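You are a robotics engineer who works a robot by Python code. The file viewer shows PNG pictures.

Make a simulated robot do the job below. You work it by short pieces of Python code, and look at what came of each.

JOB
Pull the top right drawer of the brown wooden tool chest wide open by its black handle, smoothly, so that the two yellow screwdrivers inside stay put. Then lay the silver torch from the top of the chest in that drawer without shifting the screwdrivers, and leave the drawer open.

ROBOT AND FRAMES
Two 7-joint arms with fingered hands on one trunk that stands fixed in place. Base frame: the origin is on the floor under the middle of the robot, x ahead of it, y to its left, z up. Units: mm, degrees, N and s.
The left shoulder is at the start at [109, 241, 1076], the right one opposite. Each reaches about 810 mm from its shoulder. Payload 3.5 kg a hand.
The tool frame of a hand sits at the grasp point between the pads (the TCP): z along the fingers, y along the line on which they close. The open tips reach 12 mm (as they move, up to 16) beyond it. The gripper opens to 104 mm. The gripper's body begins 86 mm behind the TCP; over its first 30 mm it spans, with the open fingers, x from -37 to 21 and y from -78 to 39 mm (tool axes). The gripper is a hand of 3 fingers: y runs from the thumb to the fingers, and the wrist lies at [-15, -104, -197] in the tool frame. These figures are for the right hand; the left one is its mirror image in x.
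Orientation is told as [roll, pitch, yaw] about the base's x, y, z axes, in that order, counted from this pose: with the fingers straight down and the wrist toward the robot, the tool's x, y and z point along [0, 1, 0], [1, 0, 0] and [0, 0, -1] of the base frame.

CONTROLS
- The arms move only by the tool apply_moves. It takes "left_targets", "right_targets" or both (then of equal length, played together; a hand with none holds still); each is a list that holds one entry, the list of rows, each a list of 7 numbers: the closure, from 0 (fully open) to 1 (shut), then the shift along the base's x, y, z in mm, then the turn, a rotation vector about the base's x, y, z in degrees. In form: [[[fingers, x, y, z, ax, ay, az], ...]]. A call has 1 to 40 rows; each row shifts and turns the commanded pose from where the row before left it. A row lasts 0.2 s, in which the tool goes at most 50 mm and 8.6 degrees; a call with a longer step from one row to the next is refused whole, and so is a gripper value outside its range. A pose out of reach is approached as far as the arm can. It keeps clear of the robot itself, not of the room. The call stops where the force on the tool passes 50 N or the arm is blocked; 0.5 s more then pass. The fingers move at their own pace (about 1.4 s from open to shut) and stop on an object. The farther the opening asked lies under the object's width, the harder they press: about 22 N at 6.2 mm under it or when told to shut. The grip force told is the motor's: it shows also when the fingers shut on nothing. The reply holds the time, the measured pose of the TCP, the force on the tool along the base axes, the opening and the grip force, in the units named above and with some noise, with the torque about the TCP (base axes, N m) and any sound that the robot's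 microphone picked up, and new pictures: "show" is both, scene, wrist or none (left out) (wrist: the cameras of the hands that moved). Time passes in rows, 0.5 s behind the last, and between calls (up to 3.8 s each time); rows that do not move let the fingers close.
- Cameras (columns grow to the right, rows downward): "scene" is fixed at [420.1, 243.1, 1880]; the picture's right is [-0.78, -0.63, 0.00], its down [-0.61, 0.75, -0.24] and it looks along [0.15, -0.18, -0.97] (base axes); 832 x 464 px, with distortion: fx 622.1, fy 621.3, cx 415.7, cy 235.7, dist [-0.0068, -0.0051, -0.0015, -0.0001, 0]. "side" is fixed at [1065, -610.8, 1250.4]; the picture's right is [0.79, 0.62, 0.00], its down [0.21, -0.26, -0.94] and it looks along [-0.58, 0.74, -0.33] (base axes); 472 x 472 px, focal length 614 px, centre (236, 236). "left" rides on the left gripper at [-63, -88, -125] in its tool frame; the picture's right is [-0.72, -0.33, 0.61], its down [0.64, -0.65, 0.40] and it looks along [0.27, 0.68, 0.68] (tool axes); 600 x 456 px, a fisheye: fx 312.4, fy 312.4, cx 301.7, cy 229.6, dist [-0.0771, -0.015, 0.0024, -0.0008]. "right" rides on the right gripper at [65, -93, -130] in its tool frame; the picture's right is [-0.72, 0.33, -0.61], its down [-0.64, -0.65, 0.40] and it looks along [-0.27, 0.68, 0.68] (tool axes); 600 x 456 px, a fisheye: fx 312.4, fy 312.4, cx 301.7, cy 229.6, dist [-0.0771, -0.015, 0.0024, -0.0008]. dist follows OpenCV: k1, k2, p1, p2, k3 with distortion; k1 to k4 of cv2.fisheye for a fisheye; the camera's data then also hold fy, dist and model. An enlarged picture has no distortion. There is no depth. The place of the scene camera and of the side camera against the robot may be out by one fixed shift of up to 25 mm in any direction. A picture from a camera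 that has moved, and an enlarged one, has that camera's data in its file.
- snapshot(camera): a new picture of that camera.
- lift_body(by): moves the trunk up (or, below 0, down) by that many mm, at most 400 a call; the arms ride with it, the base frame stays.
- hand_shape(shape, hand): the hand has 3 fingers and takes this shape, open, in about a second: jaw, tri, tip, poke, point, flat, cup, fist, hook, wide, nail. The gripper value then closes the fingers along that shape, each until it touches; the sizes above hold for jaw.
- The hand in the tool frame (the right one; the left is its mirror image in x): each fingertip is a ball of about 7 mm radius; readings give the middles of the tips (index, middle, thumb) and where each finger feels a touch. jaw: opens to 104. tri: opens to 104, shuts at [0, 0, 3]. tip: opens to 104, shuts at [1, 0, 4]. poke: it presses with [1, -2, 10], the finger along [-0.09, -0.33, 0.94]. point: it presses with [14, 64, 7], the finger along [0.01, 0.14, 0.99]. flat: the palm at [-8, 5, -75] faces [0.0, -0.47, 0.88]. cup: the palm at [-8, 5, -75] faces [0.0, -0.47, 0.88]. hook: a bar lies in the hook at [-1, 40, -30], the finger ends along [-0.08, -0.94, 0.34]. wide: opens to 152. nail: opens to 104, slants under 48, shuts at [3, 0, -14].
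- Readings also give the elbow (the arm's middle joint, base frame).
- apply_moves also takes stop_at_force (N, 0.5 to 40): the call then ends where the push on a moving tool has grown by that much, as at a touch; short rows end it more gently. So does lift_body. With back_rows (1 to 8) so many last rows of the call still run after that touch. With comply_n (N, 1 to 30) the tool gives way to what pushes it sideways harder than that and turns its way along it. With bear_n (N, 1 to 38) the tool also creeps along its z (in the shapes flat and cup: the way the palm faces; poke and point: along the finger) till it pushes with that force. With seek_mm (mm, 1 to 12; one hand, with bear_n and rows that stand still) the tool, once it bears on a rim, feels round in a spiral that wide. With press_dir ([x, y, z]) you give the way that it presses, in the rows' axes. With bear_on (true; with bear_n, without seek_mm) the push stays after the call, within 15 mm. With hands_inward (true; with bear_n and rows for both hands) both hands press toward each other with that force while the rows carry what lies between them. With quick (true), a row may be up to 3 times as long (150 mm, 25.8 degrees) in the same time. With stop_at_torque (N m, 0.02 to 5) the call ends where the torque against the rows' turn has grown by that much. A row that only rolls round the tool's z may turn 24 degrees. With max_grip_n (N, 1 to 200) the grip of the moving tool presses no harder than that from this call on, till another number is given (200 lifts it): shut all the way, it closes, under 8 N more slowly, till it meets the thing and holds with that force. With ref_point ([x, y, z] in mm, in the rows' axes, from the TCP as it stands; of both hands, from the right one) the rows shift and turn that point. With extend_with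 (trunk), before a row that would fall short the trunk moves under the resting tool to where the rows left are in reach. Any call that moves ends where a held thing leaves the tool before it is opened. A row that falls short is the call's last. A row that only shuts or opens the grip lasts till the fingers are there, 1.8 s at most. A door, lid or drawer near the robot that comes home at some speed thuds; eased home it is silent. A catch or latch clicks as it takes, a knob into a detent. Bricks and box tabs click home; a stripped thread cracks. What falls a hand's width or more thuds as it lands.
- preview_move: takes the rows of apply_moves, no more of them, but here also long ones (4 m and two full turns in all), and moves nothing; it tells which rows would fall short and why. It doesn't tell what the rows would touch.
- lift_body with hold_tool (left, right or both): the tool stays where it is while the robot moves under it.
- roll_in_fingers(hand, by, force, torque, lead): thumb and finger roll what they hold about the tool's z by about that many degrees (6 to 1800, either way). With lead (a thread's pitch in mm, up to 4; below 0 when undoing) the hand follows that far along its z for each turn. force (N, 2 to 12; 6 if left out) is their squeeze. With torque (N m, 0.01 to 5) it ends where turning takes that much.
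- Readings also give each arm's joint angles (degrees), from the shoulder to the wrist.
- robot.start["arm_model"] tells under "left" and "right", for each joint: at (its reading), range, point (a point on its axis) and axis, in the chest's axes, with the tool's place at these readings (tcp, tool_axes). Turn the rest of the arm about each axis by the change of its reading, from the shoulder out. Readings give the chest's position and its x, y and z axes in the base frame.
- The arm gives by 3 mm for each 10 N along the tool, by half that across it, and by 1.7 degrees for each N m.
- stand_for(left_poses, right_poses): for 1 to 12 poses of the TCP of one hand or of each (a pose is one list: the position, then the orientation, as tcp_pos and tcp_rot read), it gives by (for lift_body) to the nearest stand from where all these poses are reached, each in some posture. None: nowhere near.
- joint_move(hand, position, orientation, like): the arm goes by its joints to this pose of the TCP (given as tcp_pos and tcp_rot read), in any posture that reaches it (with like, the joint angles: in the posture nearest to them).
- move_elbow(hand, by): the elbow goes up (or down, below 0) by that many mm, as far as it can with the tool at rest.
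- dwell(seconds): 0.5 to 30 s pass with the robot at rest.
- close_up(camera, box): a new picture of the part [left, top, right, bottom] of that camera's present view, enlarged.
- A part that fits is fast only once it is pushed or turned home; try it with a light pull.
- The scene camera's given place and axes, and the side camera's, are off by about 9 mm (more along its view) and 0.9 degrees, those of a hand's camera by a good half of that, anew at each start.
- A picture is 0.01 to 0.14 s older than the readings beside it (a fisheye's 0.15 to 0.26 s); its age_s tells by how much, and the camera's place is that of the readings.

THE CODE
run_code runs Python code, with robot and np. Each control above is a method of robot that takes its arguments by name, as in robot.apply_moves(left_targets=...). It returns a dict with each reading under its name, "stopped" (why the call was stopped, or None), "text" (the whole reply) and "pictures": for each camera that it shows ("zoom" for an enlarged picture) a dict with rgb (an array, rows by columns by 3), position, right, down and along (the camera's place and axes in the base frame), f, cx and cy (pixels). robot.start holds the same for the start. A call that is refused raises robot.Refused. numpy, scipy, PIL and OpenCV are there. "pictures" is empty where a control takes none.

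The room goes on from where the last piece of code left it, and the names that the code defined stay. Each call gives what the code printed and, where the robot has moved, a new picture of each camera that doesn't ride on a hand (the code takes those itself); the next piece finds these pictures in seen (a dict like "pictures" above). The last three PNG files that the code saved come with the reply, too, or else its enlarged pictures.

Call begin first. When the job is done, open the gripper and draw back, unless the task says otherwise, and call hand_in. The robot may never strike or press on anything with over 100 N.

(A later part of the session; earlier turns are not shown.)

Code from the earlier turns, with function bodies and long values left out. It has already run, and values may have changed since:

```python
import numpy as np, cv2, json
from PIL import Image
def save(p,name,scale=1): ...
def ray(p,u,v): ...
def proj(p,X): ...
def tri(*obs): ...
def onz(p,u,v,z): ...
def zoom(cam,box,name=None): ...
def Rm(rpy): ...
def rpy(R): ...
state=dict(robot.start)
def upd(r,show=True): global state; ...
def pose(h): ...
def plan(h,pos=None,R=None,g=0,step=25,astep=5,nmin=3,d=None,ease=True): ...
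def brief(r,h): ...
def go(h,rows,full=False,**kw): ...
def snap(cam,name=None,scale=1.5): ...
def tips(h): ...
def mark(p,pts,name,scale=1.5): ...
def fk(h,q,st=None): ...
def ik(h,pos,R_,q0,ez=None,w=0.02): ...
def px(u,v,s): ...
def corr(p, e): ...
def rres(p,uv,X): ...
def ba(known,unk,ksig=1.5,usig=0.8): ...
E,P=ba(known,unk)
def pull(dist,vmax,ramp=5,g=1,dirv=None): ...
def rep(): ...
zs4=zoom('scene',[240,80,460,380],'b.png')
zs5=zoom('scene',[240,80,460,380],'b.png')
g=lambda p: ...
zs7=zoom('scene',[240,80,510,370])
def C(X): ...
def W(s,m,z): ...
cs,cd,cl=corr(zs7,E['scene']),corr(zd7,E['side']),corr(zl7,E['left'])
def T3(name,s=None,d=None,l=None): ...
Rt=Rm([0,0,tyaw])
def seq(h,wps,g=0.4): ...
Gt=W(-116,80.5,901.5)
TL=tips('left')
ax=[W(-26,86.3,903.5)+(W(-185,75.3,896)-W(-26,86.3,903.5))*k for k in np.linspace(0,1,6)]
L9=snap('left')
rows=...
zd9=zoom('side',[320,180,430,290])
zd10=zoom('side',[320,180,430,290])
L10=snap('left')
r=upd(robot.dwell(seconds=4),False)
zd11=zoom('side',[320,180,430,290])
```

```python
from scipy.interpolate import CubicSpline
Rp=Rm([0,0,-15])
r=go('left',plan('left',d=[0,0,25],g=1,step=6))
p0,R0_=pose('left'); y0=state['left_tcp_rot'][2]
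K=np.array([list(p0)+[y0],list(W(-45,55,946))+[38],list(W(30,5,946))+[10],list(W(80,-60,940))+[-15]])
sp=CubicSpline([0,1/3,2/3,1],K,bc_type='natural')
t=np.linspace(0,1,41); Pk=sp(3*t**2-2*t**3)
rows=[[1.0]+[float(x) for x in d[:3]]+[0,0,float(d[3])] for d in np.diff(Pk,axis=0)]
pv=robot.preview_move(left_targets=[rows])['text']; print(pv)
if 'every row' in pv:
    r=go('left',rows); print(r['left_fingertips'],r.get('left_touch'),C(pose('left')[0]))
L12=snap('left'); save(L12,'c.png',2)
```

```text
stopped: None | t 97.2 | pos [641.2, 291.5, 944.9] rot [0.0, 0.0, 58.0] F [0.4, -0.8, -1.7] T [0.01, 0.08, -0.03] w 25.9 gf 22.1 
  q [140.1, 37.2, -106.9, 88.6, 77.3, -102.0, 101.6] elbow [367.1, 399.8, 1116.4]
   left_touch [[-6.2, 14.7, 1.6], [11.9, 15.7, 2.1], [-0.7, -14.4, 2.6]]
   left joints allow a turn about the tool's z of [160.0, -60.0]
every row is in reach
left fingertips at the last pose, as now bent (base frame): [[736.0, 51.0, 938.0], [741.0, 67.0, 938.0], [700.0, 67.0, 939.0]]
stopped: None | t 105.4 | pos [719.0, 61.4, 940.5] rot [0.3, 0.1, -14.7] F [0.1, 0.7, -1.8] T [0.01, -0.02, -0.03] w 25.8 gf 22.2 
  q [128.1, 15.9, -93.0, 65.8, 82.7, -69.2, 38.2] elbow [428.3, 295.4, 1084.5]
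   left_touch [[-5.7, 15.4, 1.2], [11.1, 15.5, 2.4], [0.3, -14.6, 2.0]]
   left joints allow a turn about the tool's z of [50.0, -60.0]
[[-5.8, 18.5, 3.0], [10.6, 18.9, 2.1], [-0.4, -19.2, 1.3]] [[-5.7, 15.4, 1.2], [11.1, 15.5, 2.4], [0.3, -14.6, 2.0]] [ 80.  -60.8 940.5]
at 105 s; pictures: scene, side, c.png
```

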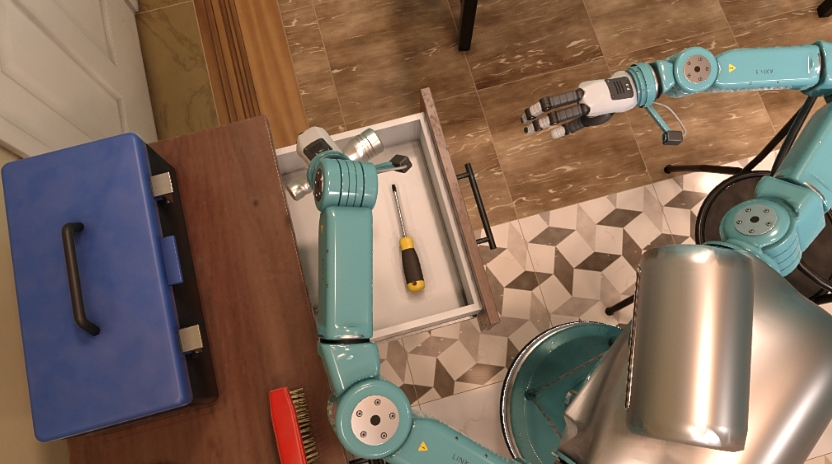

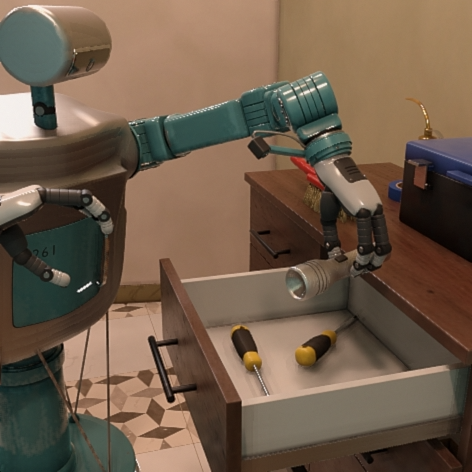

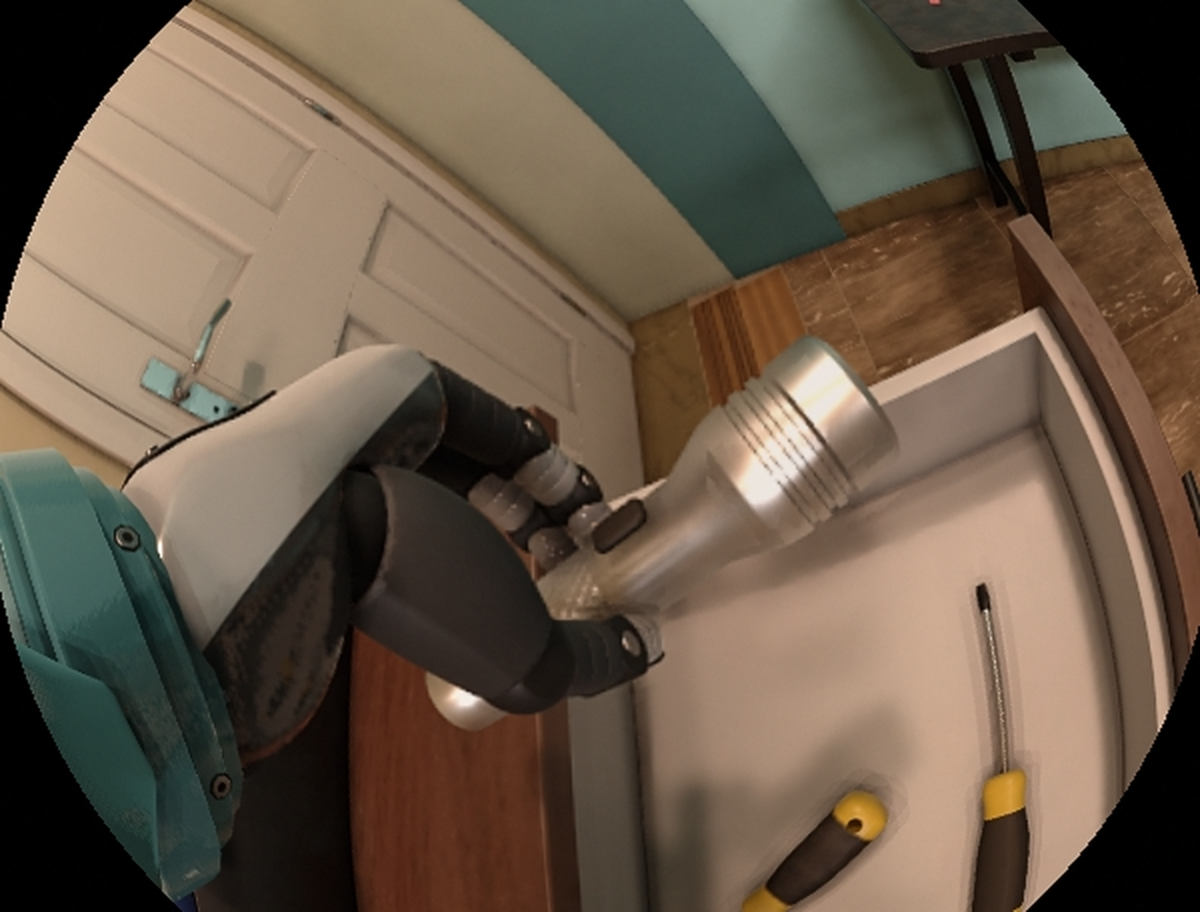

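```python
Sx=corr(seen['scene'],E['scene'])
tail=[C(onz(Sx,u,v,940)) for u,v in ((286,186),(295,199))]; head=[C(onz(Sx,u,v,934)) for u,v in ((370,128),(384,150))]
print(tail,head)
if max(t_[1] for t_ in tail)<17:
    r=go('left',plan('left',W(80,-62,815),Rp,g=1,step=8),stop_at_force=3); print(C(pose('left')[0]))
    if r['stopped'] is None:
        r=go('left',plan('left',W(80,-42,780),Rp,g=1,step=5),stop_at_force=3); print(C(pose('left')[0]))
L13=snap('left'); save(L13,'c.png',2)
zs13=zoom('scene',[260,100,480,330]); save(zs13,'a.png',1.5)
```

```text
[array([ 71.3,  14.1, 940. ]), array([ 46.5,   5. , 940. ])] [array([ 135.5, -138.8,  934. ]), array([  92.6, -151.4,  934. ])]
stopped: None | t 111.5 | pos [719.5, 59.5, 815.1] rot [-0.2, -0.1, -15.2] F [0.3, -0.6, -1.9] T [0.07, -0.01, 0.02] w 25.7 gf 22.8 
  q [117.9, 18.8, -99.6, 73.7, 72.7, -57.6, 47.6] elbow [436.5, 310.8, 1031.2]
   left_touch [[-5.6, 16.0, 2.1], [10.4, 15.1, 1.8], [-0.1, -14.6, 2.5]]
   left joints allow a turn about the tool's z of [60.0, -70.0]
[ 81.5 -62.  815.1]
stopped: None | t 114.3 | pos [728.8, 78.6, 780.1] rot [-0.3, -0.1, -15.2] F [0.3, -0.1, -1.5] T [0.09, -0.02, 0.0] w 25.8 gf 22.5 
  q [114.9, 19.9, -101.8, 71.6, 71.7, -53.0, 45.9] elbow [436.1, 316.1, 1013.6]
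   left_touch [[-6.0, 15.2, 2.5], [9.9, 15.0, 0.8], [-0.9, -14.4, 1.4]]
   left joints allow a turn about the tool's z of [60.0, -70.0]
[ 78.  -41.1 780.1]
None (461, 832, 3) {'position': array([ 420.1,  243.1, 1880. ]), 'right': array([-0.7756, -0.6312,  0.    ]), 'down': array([-0.6133,  0.7537, -0.2362]), 'along': array([ 0.1491, -0.1832, -0.9717]), 'f': 1244.2, 'cx': 507.4, 'cy': 271.5, 'age_s': 0.104}
at 114 s; pictures: scene, side, c.png, a.png
```

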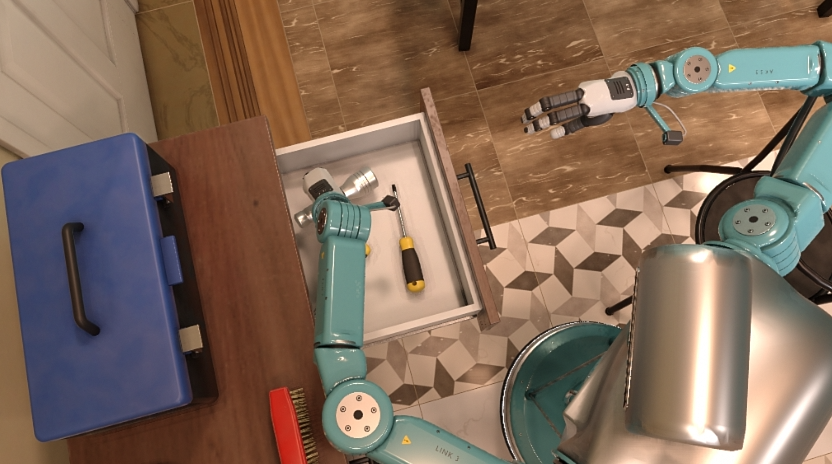

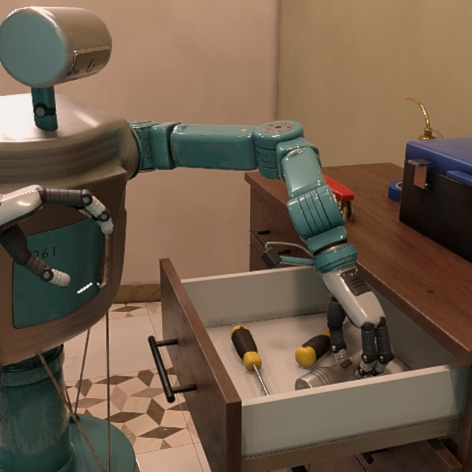

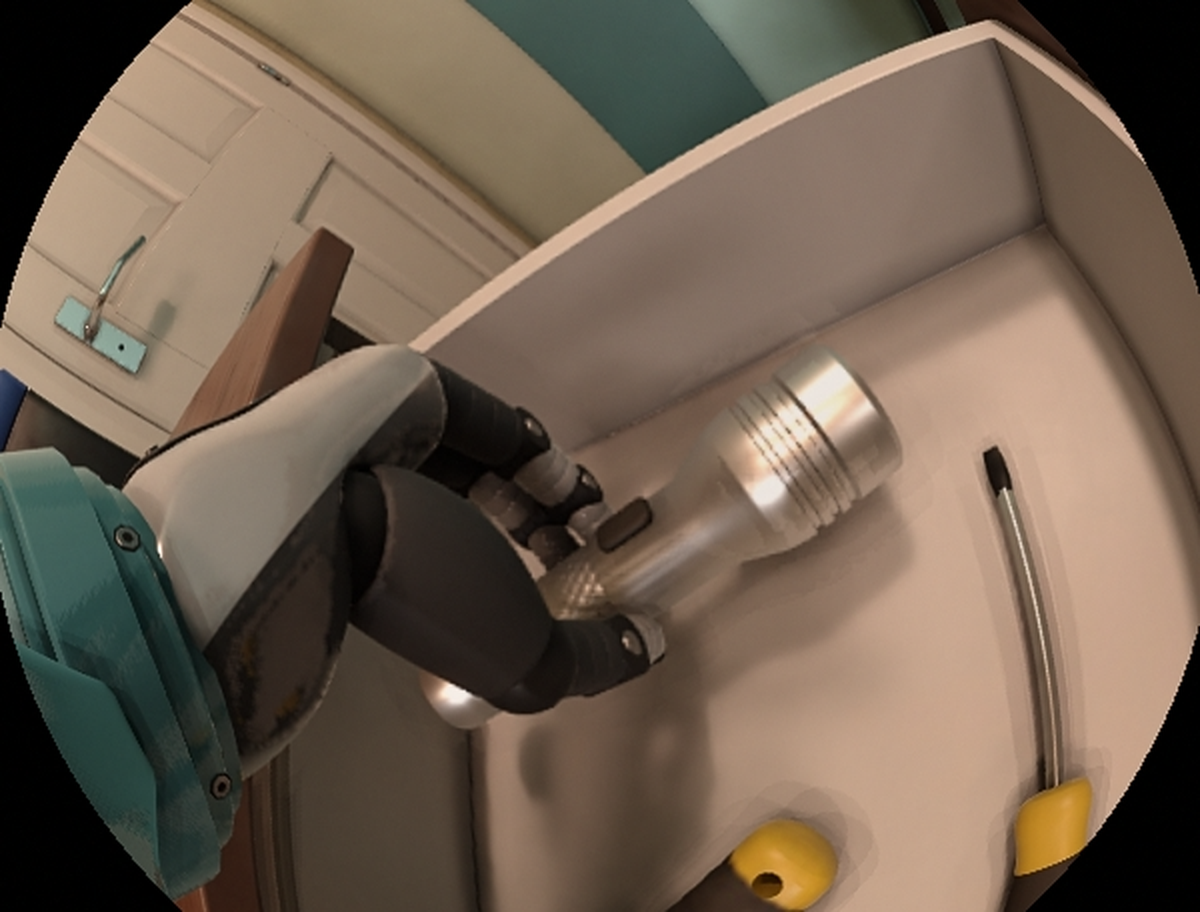

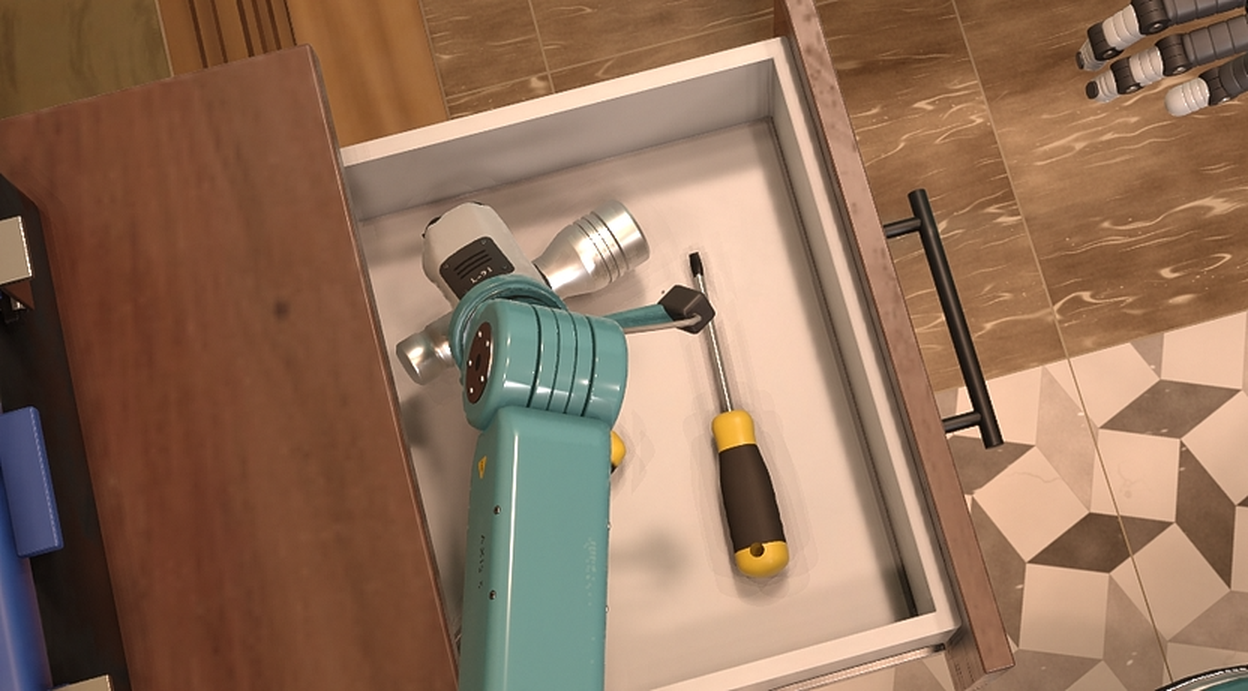

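```python
rows=[[1,0,0,-s,0,0,0] for s in [1,2,2,2,2,2,2,1.5,1.5]+[1]*17]
r=go('left',rows,stop_at_force=3.5); print(C(pose('left')[0]),r['left_fingertips'])
r=upd(robot.dwell(seconds=1),False); brief(r,'left')
L14=snap('left'); save(L14,'c.png',2)
```

```text
stopped: stopped in row 26 (left hand): the force on the tool changed by as much as was asked; the commanded pose now lies on the row's line, as far along as the tool got | t 120.1 | pos [728.9, 77.4, 750.6] rot [0.0, 0.4, -15.2] F [0.0, 0.5, 0.8] T [-0.04, 0.04, 0.0] w 25.4 gf 22.1 
  q [111.6, 19.2, -102.2, 70.3, 69.1, -51.2, 46.7] elbow [436.4, 312.9, 997.5]
   left_touch [[-5.8, 14.7, 2.5], [10.8, 14.5, 2.2], [-0.8, -14.5, 0.8]]
   left joints allow a turn about the tool's z of [60.0, -70.0]
   stopped in row 26 (left hand) the force on the tool changed by as much as was asked; the commanded pose now lies on the row's line, as far along as the tool got
[ 78.8 -42.  750.6] [[-5.8, 18.5, 3.0], [11.4, 19.8, 3.3], [-1.2, -19.5, 2.1]]
stopped: None | t 121.1 | pos [729.0, 77.3, 750.5] rot [0.0, 0.4, -15.2] F [0.4, 0.0, 0.4] T [-0.08, 0.04, 0.03] w 25.4 gf 22.2 
  q [111.6, 19.2, -102.3, 70.4, 69.0, -51.2, 46.8] elbow [436.4, 312.9, 997.5]
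   left_mean force [0.24, 0.08, 0.18]
   left_touch [[-6.2, 14.8, 1.5], [11.6, 15.9, 1.6], [-0.4, -13.3, 1.3]]
   right_mean force [-0.2, -0.03, 0.09]
at 121 s; pictures: scene, side, c.png
```

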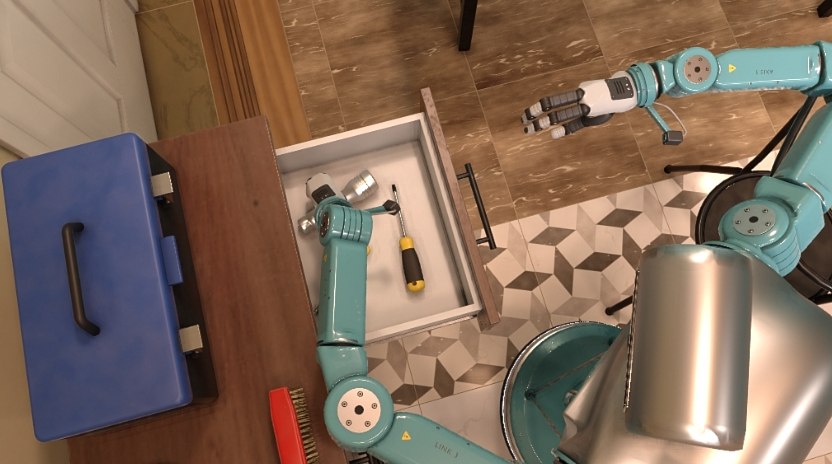

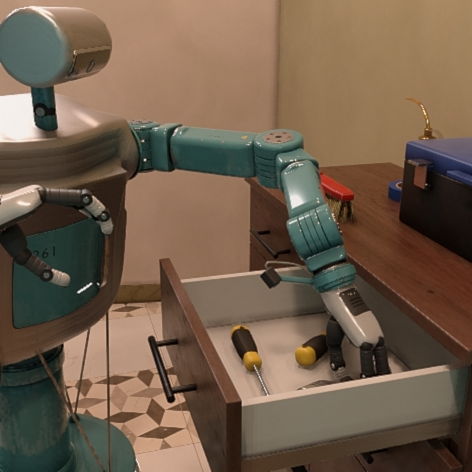

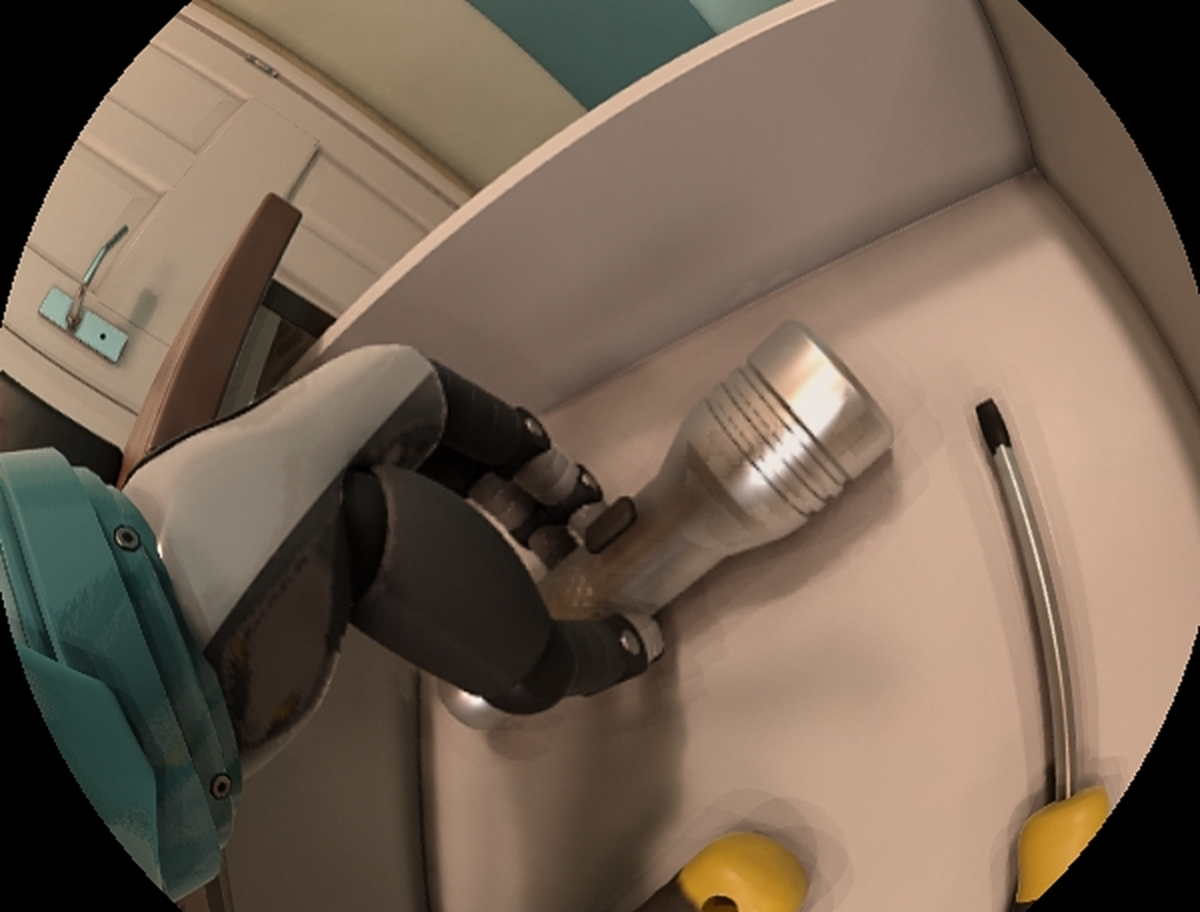

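```python
rows=[[g_,0,0,0,0,0,0] for g_ in (0.82,0.79,0.77,0.75,0.73,0.71,0.69,0.67,0.65,0.63,0.62,0.62,0.62)]
r=go('left',rows); print(r.get('left_touch'))
La=snap('left'); upd(robot.dwell(seconds=2),False); Lb=snap('left')
print(cv2.phaseCorrelate(g(La)[150:290,330:460].copy(),g(Lb)[150:290,330:460].copy()))
save(Lb,'c.png',2)
```

```text
stopped: None | t 123.8 | pos [728.9, 77.3, 750.3] rot [0.1, 0.4, -15.2] F [-0.7, -1.6, -0.5] T [-0.02, 0.01, -0.01] w 39.2 gf 0.0 
  q [111.6, 19.2, -102.3, 70.4, 69.0, -51.2, 46.9] elbow [436.4, 312.9, 997.5]
   left_mean force [0.11, -0.15, 0.02]
   right_mean force [-0.01, 0.07, 0.0]
   left joints allow a turn about the tool's z of [60.0, -70.0]
None
((0.43090497985973286, -0.05356278728304176), 1.0089606561901148)
at 126 s; pictures: scene, side, c.png
```

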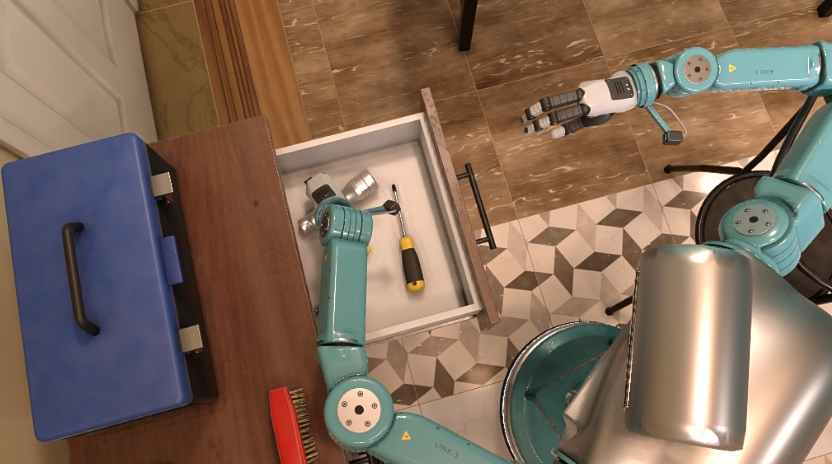

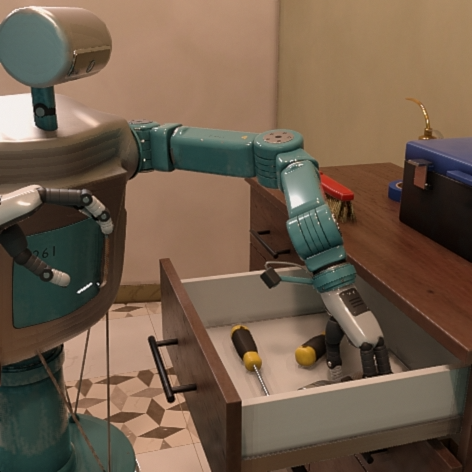

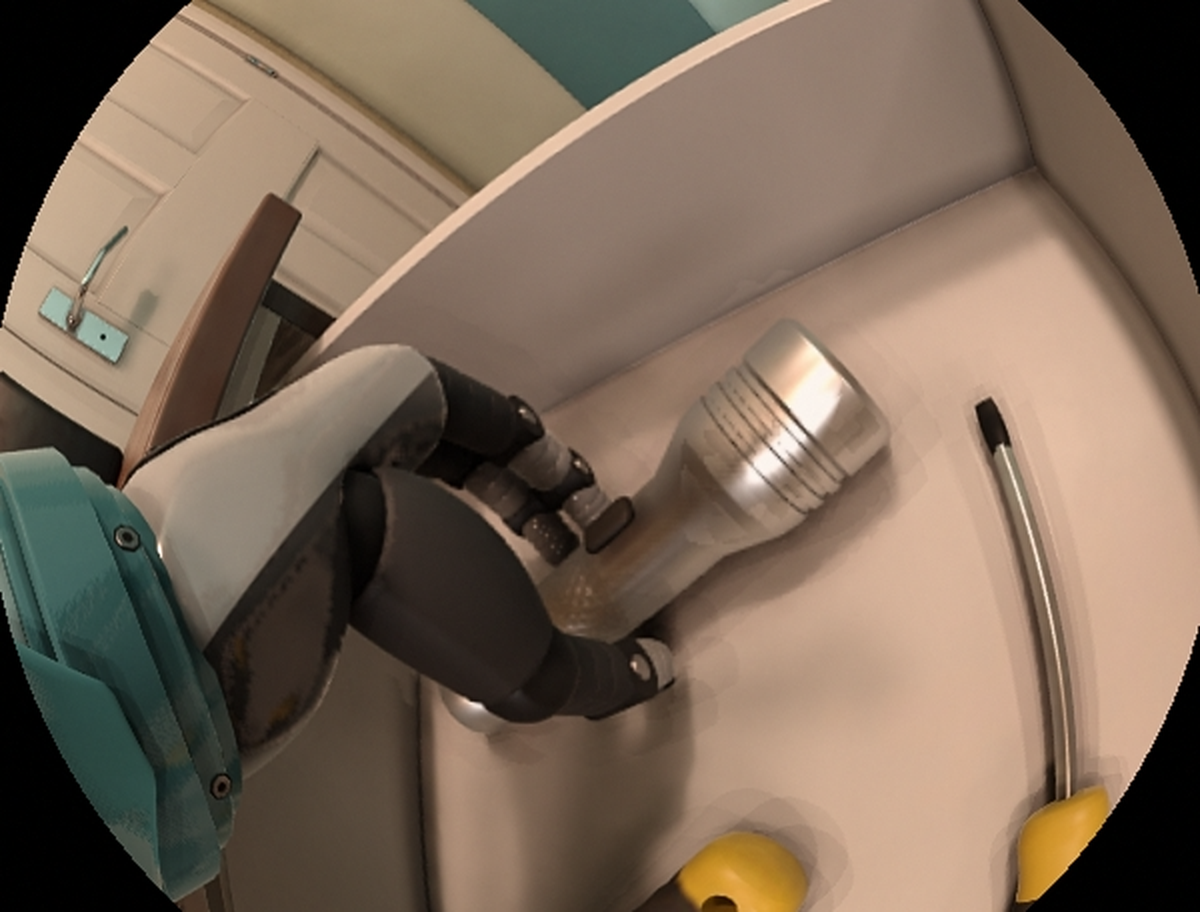

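```python
r=go('left',[[g_,0,0,0,0,0,0] for g_ in (0.58,0.54,0.5,0.48,0.48)])
r=go('left',plan('left',d=[0,0,50],g=0.48,step=6),stop_at_force=4)
if r['stopped'] is None:
    r=go('left',plan('left',W(70,-55,980),Rp,g=0.48,step=20))
    rows=plan('left',[480,260,1080],Rm([0,0,0]),g=0,step=25)
    pv=robot.preview_move(left_targets=[rows])['text']; print(pv)
    r=go('left',rows)
    r=go('right',[[0,0,0,0,0,0,0]]*3)
upd(robot.dwell(seconds=3),False)
zs15=zoom('scene',[240,80,510,370]); save(zs15,'a.png',2)
zd15=zoom('side',[150,190,472,472]); save(zd15,'b.png',2)
df=np.abs(zs15['rgb'].astype(int)-zs7['rgb'].astype(int)).max(2); Image.fromarray(np.clip(df*3,0,255).astype(np.uint8)).save('c.png')
```

```text
stopped: None | t 127.6 | pos [728.9, 77.3, 750.3] rot [0.1, 0.4, -15.2] F [0.4, -0.3, 0.8] T [0.0, -0.03, 0.01] w 53.1 gf 0.1 
  q [111.6, 19.2, -102.3, 70.4, 69.0, -51.2, 46.9] elbow [436.4, 312.9, 997.5]
   left_mean force [0.18, -0.13, -0.33]
   right_mean force [0.25, -0.07, 0.09]
   left joints allow a turn about the tool's z of [60.0, -70.0]
stopped: None | t 130.8 | pos [729.2, 78.1, 799.0] rot [0.1, 0.4, -15.2] F [-0.2, 0.8, 0.5] T [-0.02, -0.01, 0.0] w 53.1 gf 0.0 
  q [115.6, 19.8, -99.1, 71.1, 72.5, -56.2, 44.0] elbow [438.0, 318.3, 1019.8]
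   left joints allow a turn about the tool's z of [60.0, -70.0]
stopped: None | t 134.1 | pos [713.4, 72.5, 980.4] rot [0.2, -0.5, -14.6] F [-0.1, -0.6, -0.1] T [0.0, 0.01, 0.01] w 53.1 gf 0.0 
  q [131.1, 16.5, -90.4, 63.8, 84.8, -72.8, 35.1] elbow [422.7, 297.8, 1103.3]
   left joints allow a turn about the tool's z of [50.0, -60.0]
every row is in reach
left fingertips at the last pose, as now bent (base frame): [[515.0, 253.0, 1077.0], [515.0, 270.0, 1077.0], [446.0, 259.0, 1078.0]]
stopped: None | t 138.4 | pos [482.4, 258.9, 1080.1] rot [-0.1, -0.1, -0.4] F [-0.3, 0.0, -0.2] T [-0.01, 0.0, 0.0] w 100.8 gf 0.1 
  q [155.0, 58.8, -83.7, 113.2, 99.2, -100.1, 55.3] elbow [266.1, 481.9, 1126.6]
   left joints allow a turn about the tool's z of [120.0, -50.0]
stopped: None | t 139.7 | pos [490.4, -189.3, 979.6] rot [0.1, -50.2, 53.8] F [-0.4, 0.0, 0.4] T [-0.02, -0.02, 0.04] w 104.1 gf 0.0 
  q [70.1, 95.2, -44.9, 136.4, -13.6, 11.9, 109.6] elbow [151.7, -542.6, 1016.7]
   left_mean force [-0.06, -0.09, 0.24]
   right_mean force [0.1, 0.08, -0.01]
   right joints allow a turn about the tool's z of [10.0, -240.0]
None (461, 832, 3) {'position': array([ 420.1,  243.1, 1880. ]), 'right': array([-0.7756, -0.6312,  0.    ]), 'down': array([-0.6133,  0.7537, -0.2362]), 'along': array([ 0.1491, -0.1832, -0.9717]), 'f': 986.6, 'cx': 480.5, 'cy': 246.9, 'age_s': 0.073}
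None (472, 472, 3) {'position': array([1065. , -610.8, 1250.4]), 'right': array([0.7852, 0.6192, 0.    ]), 'down': array([ 0.207 , -0.2625, -0.9425]), 'along': array([-0.5836,  0.7401, -0.3343]), 'f': 900.7, 'cx': 126.1, 'cy': 126.1, 'age_s': 0.074}
at 143 s; pictures: scene, side, a.png, b.png, c.png
```

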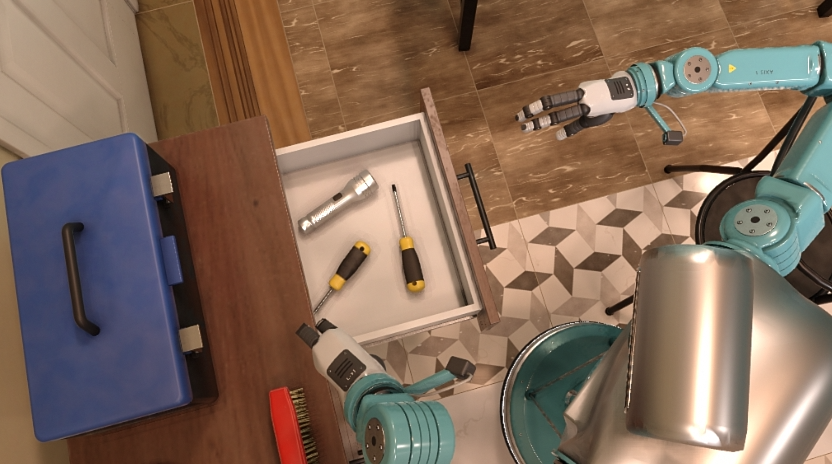

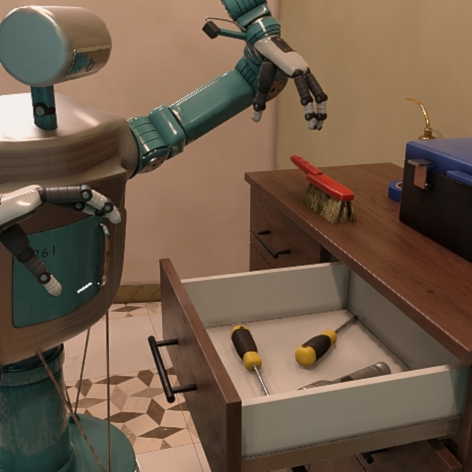

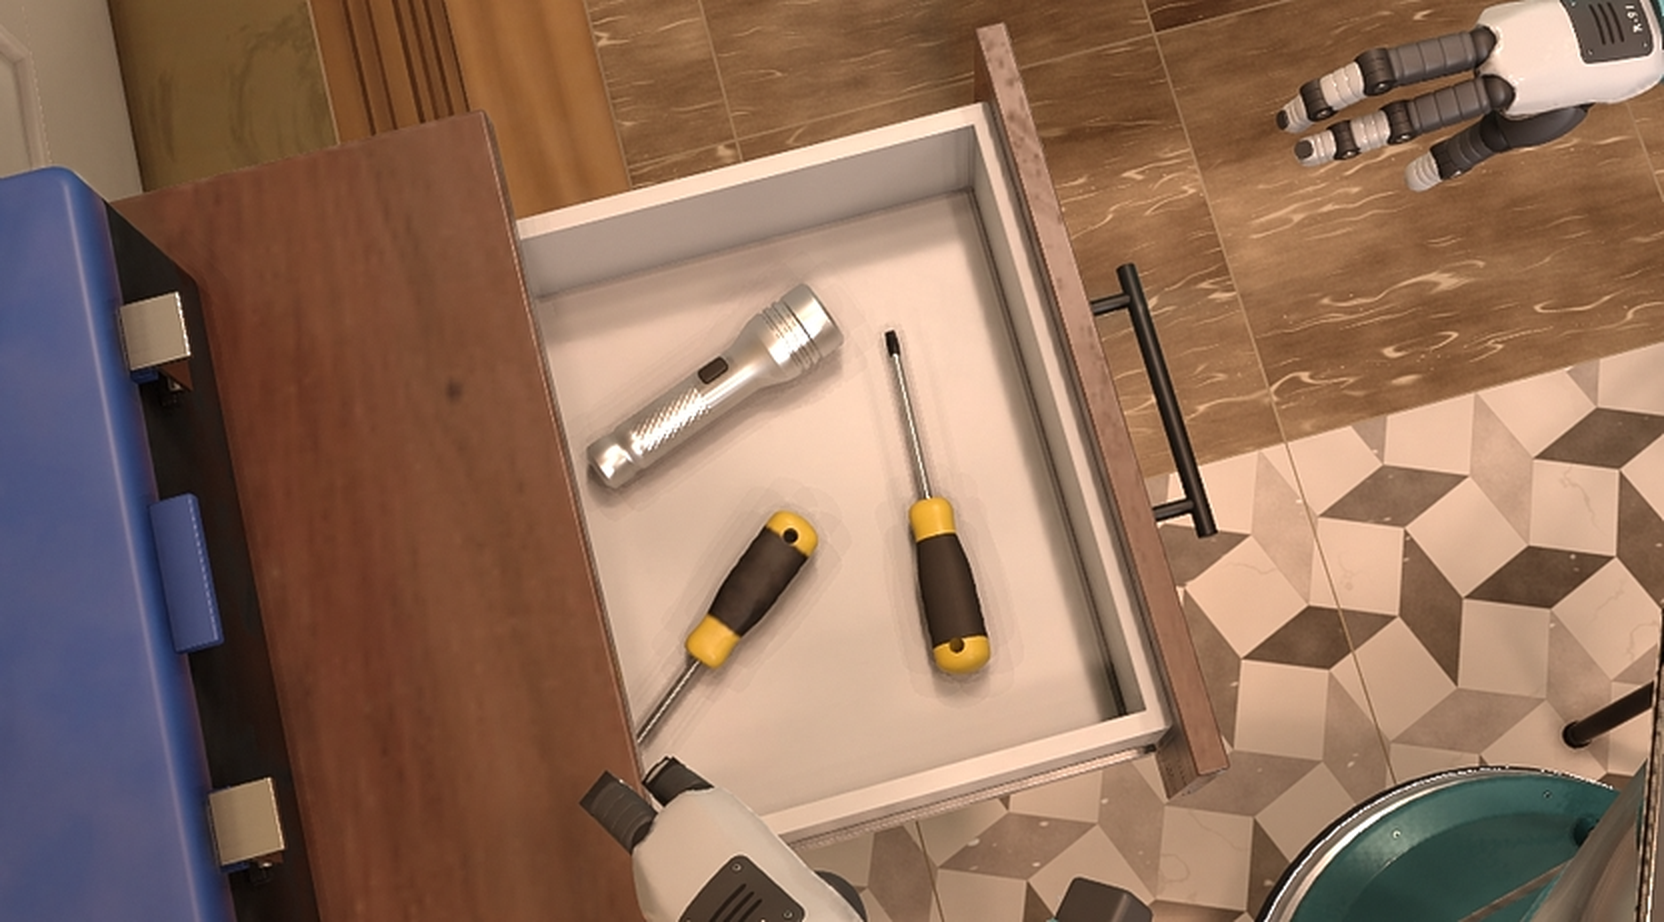

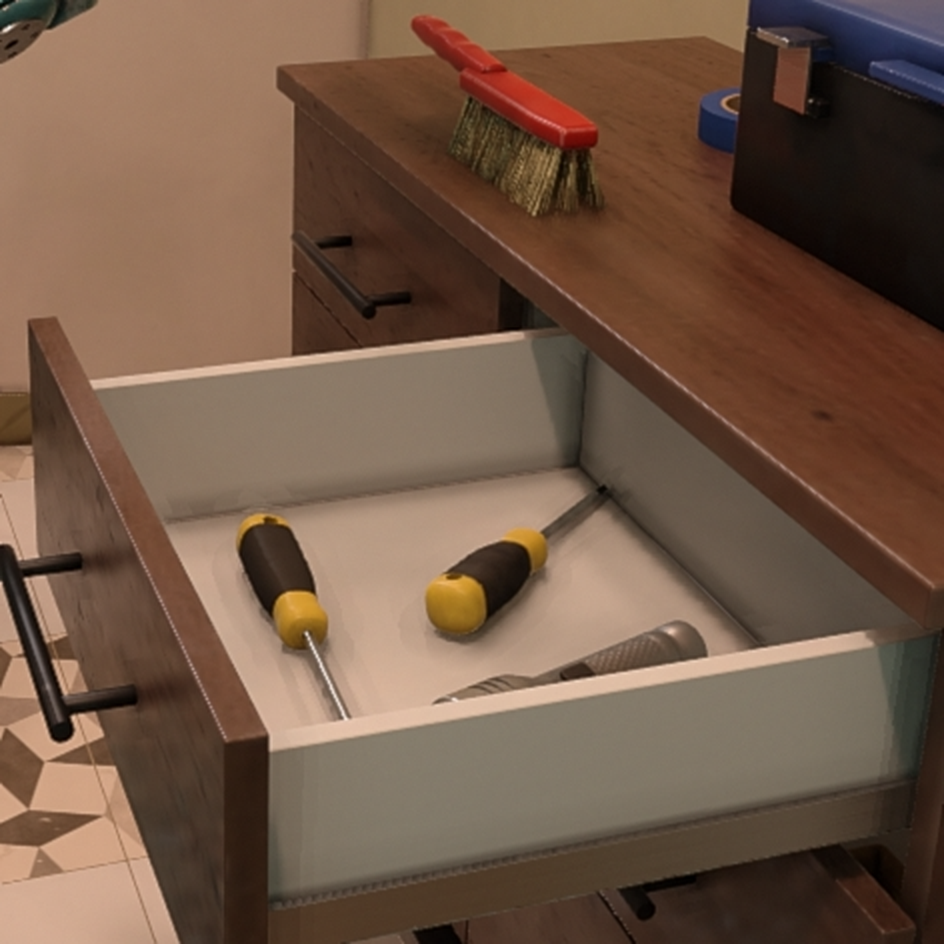

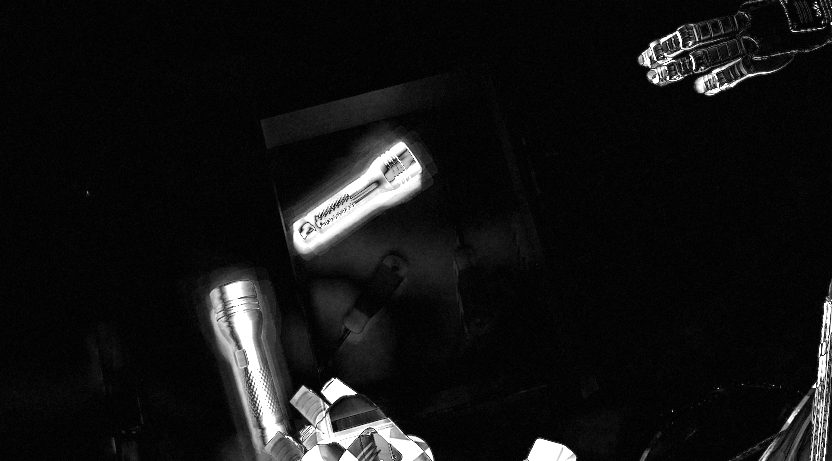

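```python
for nm,p,hole,tip,hr in (('160',zs4,(402,341),(376,188),(487,158)),('244',zs5,(471,324),(442,171),(556,140)),('end',zs15,px(956,645,2),px(890,332,2),px(1126,267,2))):
    q=corr(p,E['scene']); hh=C(onz(q,*hr,777))
    print(nm,'handle',hh,'hole rel',(C(onz(q,*hole,763))-hh)[:2].round(1),'tip rel',(C(onz(q,*tip,733))-hh)[:2].round(1))
```

```text
160 handle [  84.2 -165.8  777. ] hole rel [-188.3  152.8] tip rel [ 12.  141.8]
244 handle [  84.9 -253.1  777. ] hole rel [-190.5  156.7] tip rel [ 11.7 143.8]
end handle [  86.1 -304.8  777. ] hole rel [-190.3  155.3] tip rel [ 11.2 142.9]
at 143 s; pictures: none, as the robot has not moved
```

Request:
hand_in()

```text
Handed in.
```

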